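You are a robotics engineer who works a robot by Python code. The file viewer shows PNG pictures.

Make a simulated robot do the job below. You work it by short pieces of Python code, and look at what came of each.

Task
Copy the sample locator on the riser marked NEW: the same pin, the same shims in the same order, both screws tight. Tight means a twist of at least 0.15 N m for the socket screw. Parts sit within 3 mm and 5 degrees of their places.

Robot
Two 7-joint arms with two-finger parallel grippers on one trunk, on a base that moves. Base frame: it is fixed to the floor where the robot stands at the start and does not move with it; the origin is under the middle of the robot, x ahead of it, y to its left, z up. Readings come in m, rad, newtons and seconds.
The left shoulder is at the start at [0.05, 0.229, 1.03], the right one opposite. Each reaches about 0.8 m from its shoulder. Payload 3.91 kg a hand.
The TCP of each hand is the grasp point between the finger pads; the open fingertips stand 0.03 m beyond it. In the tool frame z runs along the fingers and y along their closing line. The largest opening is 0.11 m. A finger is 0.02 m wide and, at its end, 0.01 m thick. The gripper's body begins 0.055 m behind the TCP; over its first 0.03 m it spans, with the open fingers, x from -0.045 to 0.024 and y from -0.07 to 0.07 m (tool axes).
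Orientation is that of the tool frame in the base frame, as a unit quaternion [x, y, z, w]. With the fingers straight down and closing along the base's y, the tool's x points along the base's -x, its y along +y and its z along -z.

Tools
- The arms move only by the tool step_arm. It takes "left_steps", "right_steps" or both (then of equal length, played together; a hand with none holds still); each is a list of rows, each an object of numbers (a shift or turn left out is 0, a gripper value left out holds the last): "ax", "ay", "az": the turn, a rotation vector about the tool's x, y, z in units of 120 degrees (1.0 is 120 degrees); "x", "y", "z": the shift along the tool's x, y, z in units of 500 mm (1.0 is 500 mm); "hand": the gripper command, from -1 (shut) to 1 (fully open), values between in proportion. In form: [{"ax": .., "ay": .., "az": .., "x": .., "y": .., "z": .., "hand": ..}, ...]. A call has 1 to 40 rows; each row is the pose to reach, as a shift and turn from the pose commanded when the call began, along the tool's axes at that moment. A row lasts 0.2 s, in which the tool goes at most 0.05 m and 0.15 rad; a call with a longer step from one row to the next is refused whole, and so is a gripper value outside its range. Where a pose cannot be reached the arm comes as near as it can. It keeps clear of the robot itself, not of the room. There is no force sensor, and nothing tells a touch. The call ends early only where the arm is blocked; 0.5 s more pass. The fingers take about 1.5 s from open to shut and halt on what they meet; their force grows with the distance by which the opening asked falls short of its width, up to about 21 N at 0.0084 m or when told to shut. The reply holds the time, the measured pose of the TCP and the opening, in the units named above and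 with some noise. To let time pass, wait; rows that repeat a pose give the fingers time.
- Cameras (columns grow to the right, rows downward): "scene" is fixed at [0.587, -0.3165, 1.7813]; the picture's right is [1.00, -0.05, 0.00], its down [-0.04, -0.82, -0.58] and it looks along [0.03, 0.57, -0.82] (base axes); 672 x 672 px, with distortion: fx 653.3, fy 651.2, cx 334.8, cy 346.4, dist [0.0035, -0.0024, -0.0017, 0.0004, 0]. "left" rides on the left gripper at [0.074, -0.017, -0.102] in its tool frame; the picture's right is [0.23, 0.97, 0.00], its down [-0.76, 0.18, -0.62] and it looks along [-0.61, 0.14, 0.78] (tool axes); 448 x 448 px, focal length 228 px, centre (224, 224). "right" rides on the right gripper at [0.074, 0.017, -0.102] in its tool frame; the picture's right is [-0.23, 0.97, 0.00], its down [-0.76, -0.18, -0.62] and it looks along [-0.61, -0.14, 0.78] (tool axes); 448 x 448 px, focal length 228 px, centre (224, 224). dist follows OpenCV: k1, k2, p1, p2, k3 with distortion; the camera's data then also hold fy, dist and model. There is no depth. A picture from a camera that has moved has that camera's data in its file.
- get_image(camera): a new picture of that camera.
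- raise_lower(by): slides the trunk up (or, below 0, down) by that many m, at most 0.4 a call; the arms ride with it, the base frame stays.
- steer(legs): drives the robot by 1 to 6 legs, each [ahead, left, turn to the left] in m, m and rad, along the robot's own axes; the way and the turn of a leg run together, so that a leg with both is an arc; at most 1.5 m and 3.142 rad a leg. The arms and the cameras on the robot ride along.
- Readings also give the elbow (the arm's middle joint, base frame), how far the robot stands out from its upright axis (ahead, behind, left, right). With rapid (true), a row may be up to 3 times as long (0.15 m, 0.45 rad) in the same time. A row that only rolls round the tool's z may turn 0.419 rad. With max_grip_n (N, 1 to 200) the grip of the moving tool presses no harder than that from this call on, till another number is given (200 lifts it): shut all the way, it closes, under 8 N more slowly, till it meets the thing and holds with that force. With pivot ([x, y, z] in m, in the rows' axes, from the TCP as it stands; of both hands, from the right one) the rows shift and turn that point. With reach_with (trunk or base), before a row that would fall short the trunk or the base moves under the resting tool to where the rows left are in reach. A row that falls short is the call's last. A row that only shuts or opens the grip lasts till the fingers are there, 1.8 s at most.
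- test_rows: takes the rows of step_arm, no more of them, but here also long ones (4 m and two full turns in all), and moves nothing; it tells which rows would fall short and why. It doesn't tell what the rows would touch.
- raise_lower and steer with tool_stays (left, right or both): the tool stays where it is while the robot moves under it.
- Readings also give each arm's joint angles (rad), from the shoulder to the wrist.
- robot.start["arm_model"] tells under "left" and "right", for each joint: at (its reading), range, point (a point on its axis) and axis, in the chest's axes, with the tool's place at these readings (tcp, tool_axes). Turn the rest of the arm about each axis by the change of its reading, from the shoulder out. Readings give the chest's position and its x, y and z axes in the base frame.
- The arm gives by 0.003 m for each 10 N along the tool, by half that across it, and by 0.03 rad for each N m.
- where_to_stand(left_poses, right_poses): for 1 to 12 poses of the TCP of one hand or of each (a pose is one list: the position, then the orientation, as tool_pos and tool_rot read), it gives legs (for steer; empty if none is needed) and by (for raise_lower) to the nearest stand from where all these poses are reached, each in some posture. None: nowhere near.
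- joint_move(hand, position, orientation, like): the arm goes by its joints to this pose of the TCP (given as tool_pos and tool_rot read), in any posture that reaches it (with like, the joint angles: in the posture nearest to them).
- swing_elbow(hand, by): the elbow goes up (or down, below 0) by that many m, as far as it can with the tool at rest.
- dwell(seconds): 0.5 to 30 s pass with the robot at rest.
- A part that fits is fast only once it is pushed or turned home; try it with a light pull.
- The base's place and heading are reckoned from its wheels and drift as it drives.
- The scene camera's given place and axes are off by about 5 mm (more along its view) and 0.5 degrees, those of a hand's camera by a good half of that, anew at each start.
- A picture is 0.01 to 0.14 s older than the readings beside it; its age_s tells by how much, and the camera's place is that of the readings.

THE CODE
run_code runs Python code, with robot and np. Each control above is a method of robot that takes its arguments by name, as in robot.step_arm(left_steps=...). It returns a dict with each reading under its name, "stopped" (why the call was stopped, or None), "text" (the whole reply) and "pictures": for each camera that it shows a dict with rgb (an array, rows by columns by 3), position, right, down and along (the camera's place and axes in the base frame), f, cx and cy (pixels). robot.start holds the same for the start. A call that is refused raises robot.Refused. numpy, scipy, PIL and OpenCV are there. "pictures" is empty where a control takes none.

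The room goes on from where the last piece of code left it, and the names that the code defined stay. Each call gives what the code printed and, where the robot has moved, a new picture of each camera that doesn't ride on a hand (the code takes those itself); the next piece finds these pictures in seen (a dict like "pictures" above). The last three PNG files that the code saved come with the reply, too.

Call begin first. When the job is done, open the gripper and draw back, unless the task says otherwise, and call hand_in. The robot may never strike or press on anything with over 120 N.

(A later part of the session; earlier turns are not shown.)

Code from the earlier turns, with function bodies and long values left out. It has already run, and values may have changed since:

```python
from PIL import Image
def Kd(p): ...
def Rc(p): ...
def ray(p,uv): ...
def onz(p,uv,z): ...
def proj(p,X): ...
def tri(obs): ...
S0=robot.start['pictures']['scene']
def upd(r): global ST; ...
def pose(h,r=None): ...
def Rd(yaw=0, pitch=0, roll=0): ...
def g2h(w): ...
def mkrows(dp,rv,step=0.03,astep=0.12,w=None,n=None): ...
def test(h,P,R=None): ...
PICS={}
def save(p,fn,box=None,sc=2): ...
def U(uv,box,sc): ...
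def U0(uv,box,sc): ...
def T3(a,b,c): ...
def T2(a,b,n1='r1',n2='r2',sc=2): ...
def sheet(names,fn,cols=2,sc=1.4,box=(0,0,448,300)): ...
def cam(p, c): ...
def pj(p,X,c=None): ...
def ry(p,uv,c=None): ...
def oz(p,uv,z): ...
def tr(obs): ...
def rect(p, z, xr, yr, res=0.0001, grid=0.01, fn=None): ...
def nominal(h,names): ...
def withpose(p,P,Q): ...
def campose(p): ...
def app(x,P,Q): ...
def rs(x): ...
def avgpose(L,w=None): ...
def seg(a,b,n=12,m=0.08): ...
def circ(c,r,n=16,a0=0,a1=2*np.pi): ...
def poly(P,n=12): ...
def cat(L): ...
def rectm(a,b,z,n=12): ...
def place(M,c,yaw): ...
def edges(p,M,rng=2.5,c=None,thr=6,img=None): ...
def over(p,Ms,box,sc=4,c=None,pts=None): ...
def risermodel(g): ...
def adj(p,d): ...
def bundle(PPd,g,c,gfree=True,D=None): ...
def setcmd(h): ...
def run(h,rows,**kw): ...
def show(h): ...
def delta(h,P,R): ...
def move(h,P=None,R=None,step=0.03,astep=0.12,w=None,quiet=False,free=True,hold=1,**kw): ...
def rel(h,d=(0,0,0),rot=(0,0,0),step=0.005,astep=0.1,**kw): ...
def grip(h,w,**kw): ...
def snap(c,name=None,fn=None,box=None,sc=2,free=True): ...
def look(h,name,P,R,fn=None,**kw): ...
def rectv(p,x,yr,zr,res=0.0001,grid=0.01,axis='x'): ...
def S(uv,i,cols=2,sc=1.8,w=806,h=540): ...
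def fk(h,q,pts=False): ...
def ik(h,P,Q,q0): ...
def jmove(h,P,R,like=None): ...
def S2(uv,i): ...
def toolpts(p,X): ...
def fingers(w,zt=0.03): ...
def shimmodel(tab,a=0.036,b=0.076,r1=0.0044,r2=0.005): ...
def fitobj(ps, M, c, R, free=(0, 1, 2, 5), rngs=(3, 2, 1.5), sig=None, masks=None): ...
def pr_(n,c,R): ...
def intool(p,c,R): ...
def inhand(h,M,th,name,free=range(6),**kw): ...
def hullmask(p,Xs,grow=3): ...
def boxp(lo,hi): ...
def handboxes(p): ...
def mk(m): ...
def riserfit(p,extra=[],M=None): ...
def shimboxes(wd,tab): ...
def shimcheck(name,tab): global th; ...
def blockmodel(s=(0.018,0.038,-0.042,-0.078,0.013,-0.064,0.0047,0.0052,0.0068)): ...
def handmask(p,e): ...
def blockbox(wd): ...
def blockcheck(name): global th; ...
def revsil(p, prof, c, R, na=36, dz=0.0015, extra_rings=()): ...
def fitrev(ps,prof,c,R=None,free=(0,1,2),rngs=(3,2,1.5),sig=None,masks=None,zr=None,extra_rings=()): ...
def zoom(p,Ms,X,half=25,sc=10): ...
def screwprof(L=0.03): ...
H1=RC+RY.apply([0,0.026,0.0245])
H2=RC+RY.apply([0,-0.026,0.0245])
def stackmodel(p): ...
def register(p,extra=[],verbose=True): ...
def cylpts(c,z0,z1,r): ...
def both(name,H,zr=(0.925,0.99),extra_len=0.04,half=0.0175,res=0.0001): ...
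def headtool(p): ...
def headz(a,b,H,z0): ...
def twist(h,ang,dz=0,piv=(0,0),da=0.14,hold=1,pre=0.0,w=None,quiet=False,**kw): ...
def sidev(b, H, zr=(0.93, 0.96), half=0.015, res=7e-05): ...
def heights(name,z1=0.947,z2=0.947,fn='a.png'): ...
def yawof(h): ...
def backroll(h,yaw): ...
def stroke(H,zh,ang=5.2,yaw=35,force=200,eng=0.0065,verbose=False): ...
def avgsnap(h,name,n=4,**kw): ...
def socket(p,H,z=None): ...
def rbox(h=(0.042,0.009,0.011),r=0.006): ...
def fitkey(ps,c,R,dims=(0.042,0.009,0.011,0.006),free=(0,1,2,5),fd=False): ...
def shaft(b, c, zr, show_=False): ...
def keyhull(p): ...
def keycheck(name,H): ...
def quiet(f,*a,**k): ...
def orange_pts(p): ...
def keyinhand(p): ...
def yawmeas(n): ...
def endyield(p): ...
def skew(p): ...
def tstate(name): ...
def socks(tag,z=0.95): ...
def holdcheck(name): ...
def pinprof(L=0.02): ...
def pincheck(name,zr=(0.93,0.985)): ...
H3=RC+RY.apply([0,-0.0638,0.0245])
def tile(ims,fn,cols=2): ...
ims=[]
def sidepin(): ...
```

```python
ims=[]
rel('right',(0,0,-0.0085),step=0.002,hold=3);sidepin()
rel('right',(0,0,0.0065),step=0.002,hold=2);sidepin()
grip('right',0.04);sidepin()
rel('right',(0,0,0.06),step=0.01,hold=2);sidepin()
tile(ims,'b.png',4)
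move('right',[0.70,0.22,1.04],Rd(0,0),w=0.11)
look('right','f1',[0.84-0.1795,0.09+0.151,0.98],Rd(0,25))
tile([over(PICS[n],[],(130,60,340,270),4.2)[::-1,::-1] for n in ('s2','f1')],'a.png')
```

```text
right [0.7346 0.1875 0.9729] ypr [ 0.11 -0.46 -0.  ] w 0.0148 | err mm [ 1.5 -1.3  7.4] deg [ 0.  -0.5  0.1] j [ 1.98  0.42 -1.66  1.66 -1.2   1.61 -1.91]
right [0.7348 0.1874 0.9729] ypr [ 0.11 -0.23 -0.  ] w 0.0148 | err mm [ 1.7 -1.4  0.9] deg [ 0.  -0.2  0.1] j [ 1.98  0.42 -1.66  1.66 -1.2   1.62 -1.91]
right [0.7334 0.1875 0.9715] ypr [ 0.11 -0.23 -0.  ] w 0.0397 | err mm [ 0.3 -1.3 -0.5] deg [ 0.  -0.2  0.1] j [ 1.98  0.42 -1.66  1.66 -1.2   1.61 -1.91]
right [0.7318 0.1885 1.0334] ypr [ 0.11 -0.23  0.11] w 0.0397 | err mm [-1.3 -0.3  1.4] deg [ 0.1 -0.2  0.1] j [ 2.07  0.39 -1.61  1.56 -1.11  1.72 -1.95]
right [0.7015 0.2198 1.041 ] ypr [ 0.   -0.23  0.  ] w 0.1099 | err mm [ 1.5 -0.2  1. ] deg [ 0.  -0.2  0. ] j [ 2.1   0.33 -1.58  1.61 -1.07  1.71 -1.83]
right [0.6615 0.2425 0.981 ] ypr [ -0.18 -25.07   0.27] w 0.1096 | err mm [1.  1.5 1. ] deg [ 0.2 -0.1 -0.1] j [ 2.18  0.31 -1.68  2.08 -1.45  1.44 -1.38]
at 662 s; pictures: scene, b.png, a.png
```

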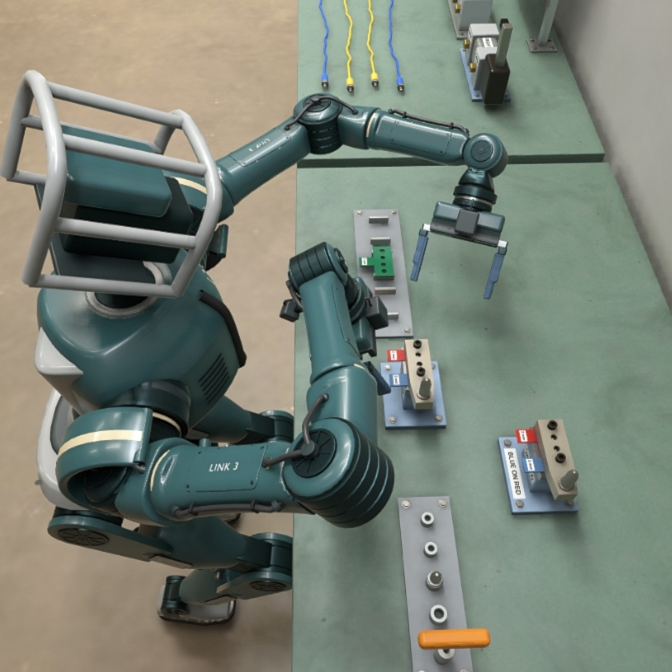

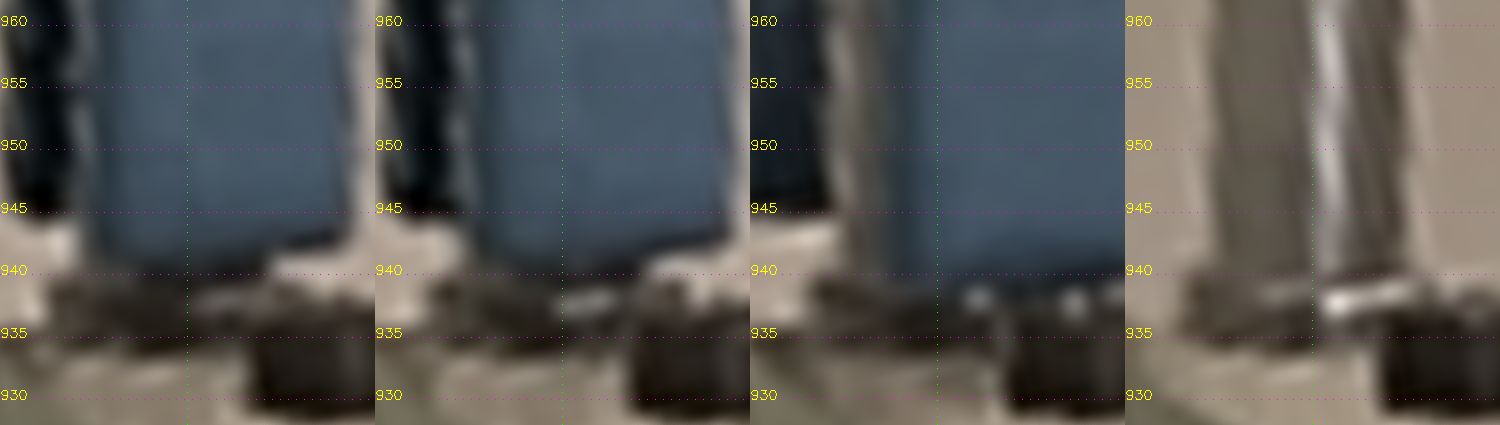

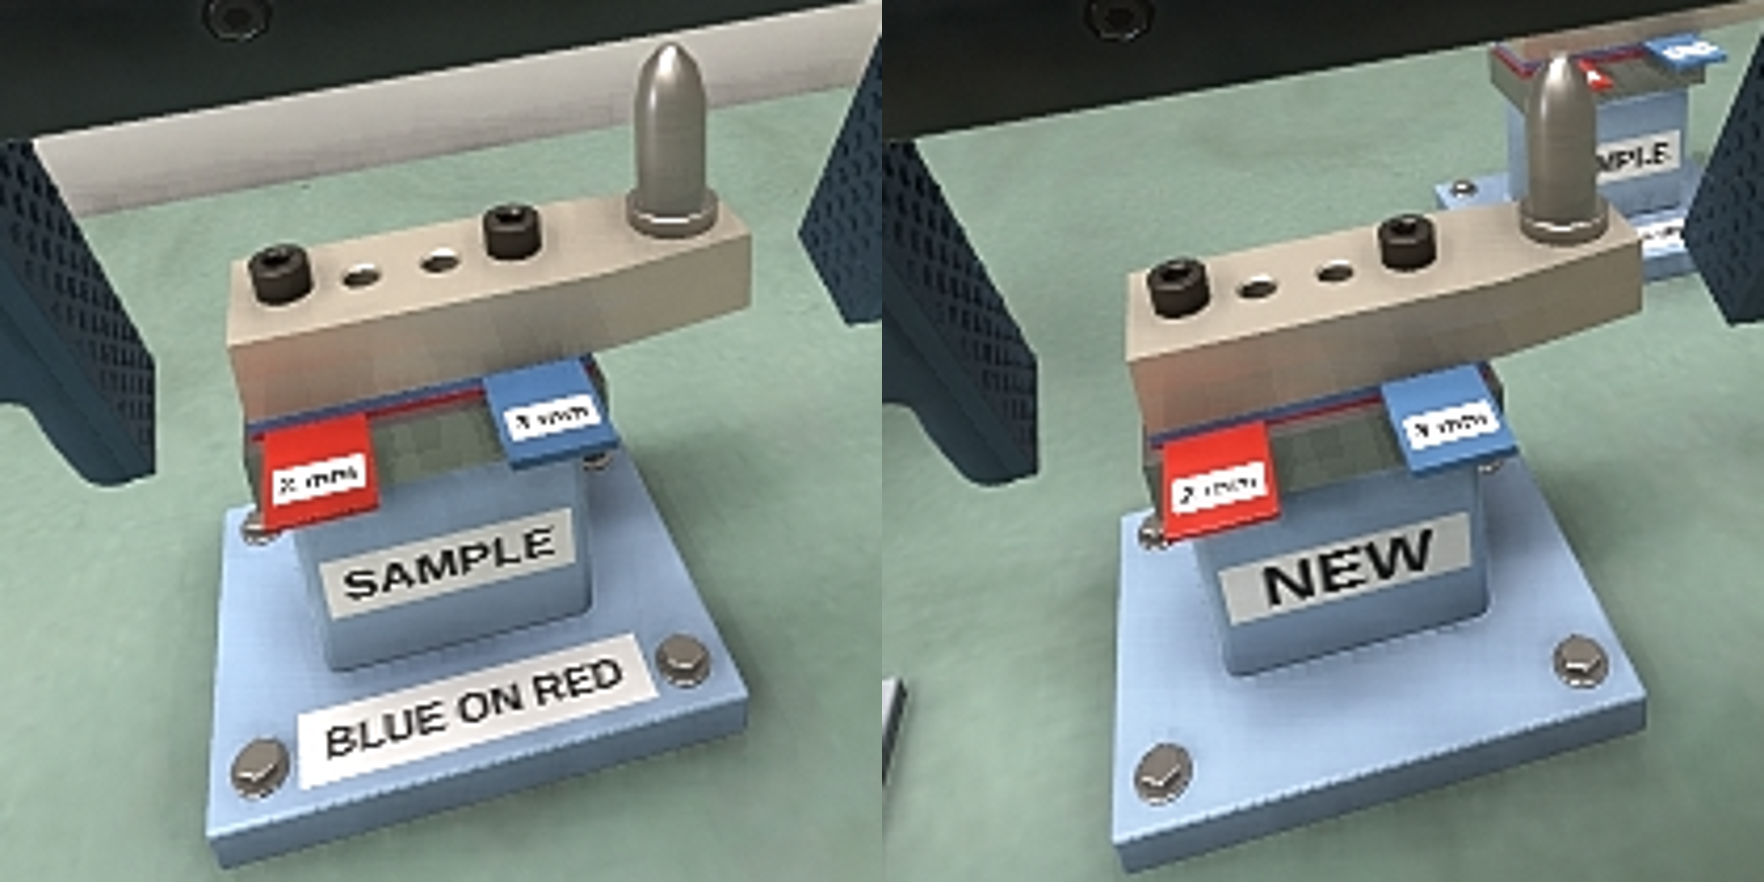

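```python
move('left',[0.78,0.50,1.05],Rd(-90,30))
move('left',[0.68,0.55,1.09],Rd(0,10))
move('right',[0.68,0.24,1.04],Rd(0,0),w=0.03)
move('right',[0.802,H2[1]-0.012,1.04],Rd(0,0))
SA3=socks('xy')
move('right',[0.802,H1[1]-0.012,1.05],step=0.015)
move('right',[0.64,0.02,1.10],Rd(0,10),w=0.11)
p=robot.get_image(camera='scene')['pictures']['scene']
tile([np.array(Image.fromarray(x['rgb']).crop((330,180,620,672)).resize((725,1230),Image.LANCZOS)) for x in (S0,p)],'b.png')
```

```text
left [0.7809 0.5002 1.0518] ypr [-89.6  -29.82   0.06] w 0.1098 | err mm [0.9 0.2 1.8] deg [ 0.2 -0.1  0.4] j [ 2.02  0.95 -1.63  1.44  2.24 -1.62 -0.96]
left [0.6791 0.5501 1.0895] ypr [ 0.01 -9.98 -0.12] w 0.1098 | err mm [-0.9  0.1 -0.5] deg [-0.1  0.  -0. ] j [ 2.46  1.09 -1.81  1.87  2.   -1.85  0.8 ]
right [0.6779 0.2382 1.0421] ypr [ 0.11  0.11 -0.11] w 0.0305 | err mm [-2.1 -1.8  2.1] deg [-0.1  0.1  0.1] j [ 2.11  0.29 -1.56  1.64 -1.03  1.7  -1.75]
right [0.8016 0.2148 1.039 ] ypr [ 0.11  0.11 -0.11] w 0.0305 | err mm [-0.4  1.2 -1. ] deg [-0.1  0.1  0.1] j [ 2.02  0.19 -1.63  1.16 -1.18  1.78 -2.15]
socket flat normal at 40.0 deg; apothem 0.0033 centre [0.7327 0.2266 0.9422]
socket flat normal at 56.0 deg; apothem 0.0033 centre [0.7327 0.2778 0.9422]
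right [0.8011 0.2664 1.0498] ypr [ 0.11  0.   -0.11] w 0.0305 | err mm [-0.9  0.8 -0.2] deg [-0.1 -0.   0.1] j [ 2.02  0.03 -1.6   0.99 -1.18  1.8  -2.14]
right [0.6391 0.0186 1.0974] ypr [-0.34 -9.98 -0.09] w 0.1096 | err mm [-0.9 -1.4 -2.6] deg [-0.1  0.  -0.4] j [ 2.29  0.98 -1.49  2.   -1.05  1.91 -2.01]
at 678 s; pictures: scene, a.png, b.png
```

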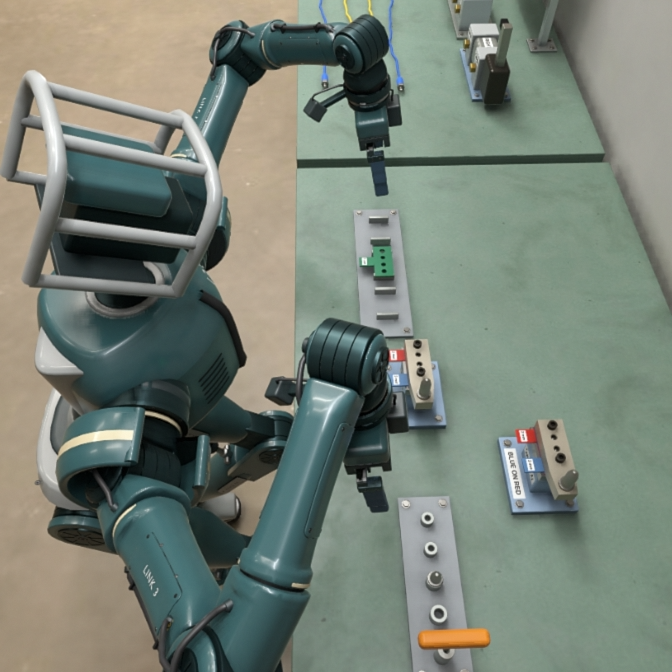

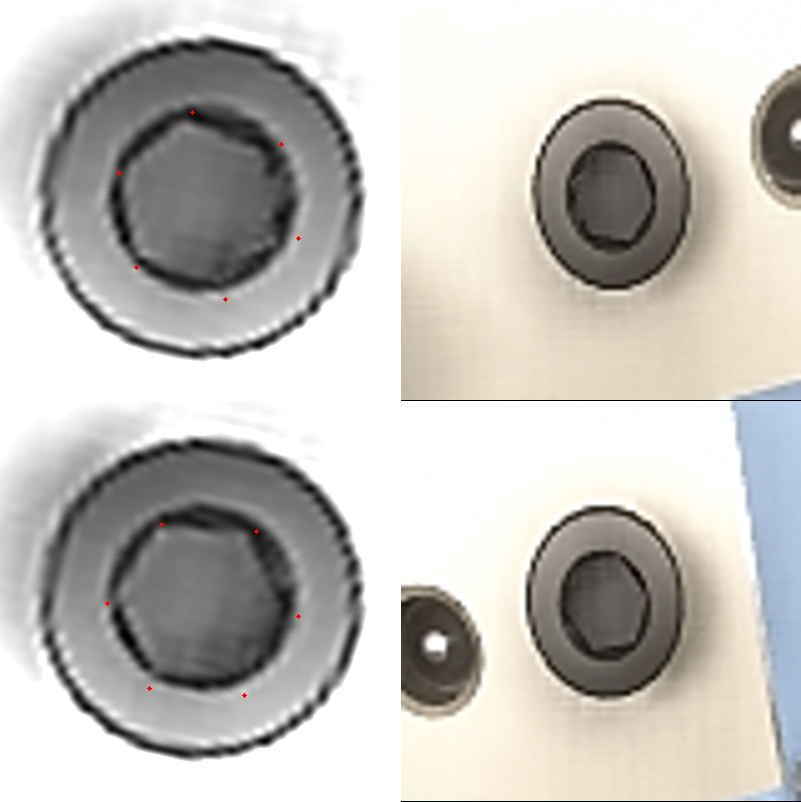

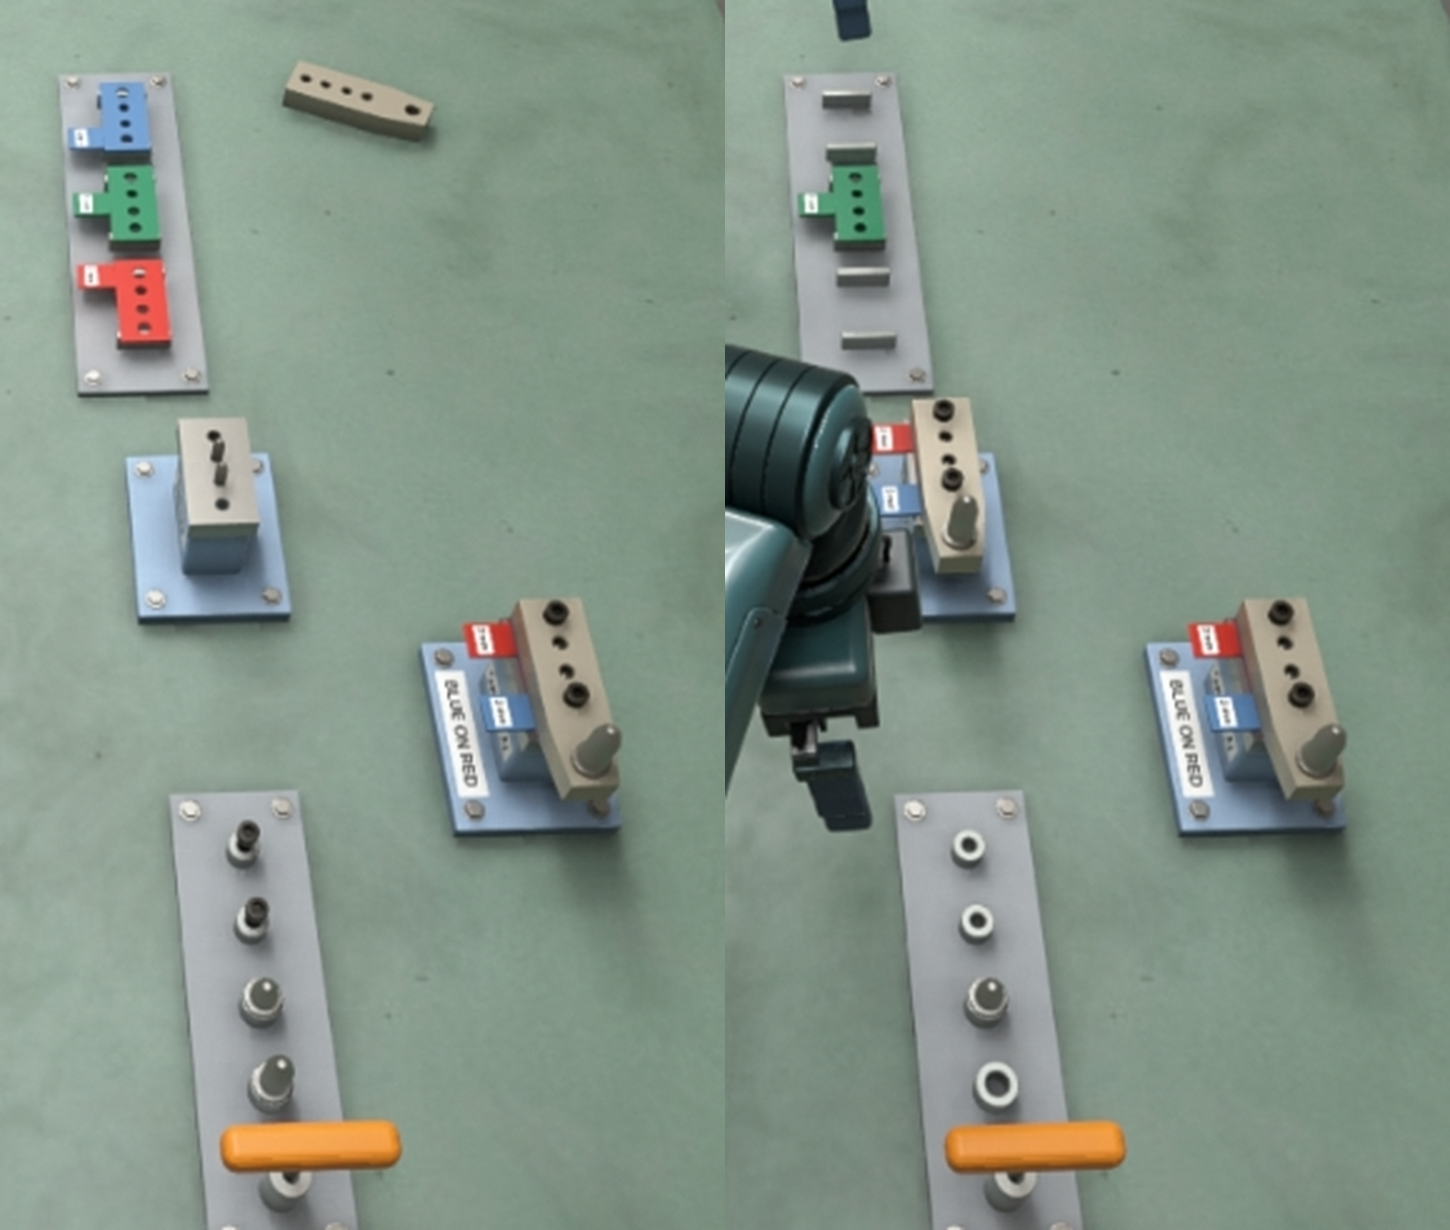

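Request:
hand_in()

```text
Handed in.
```

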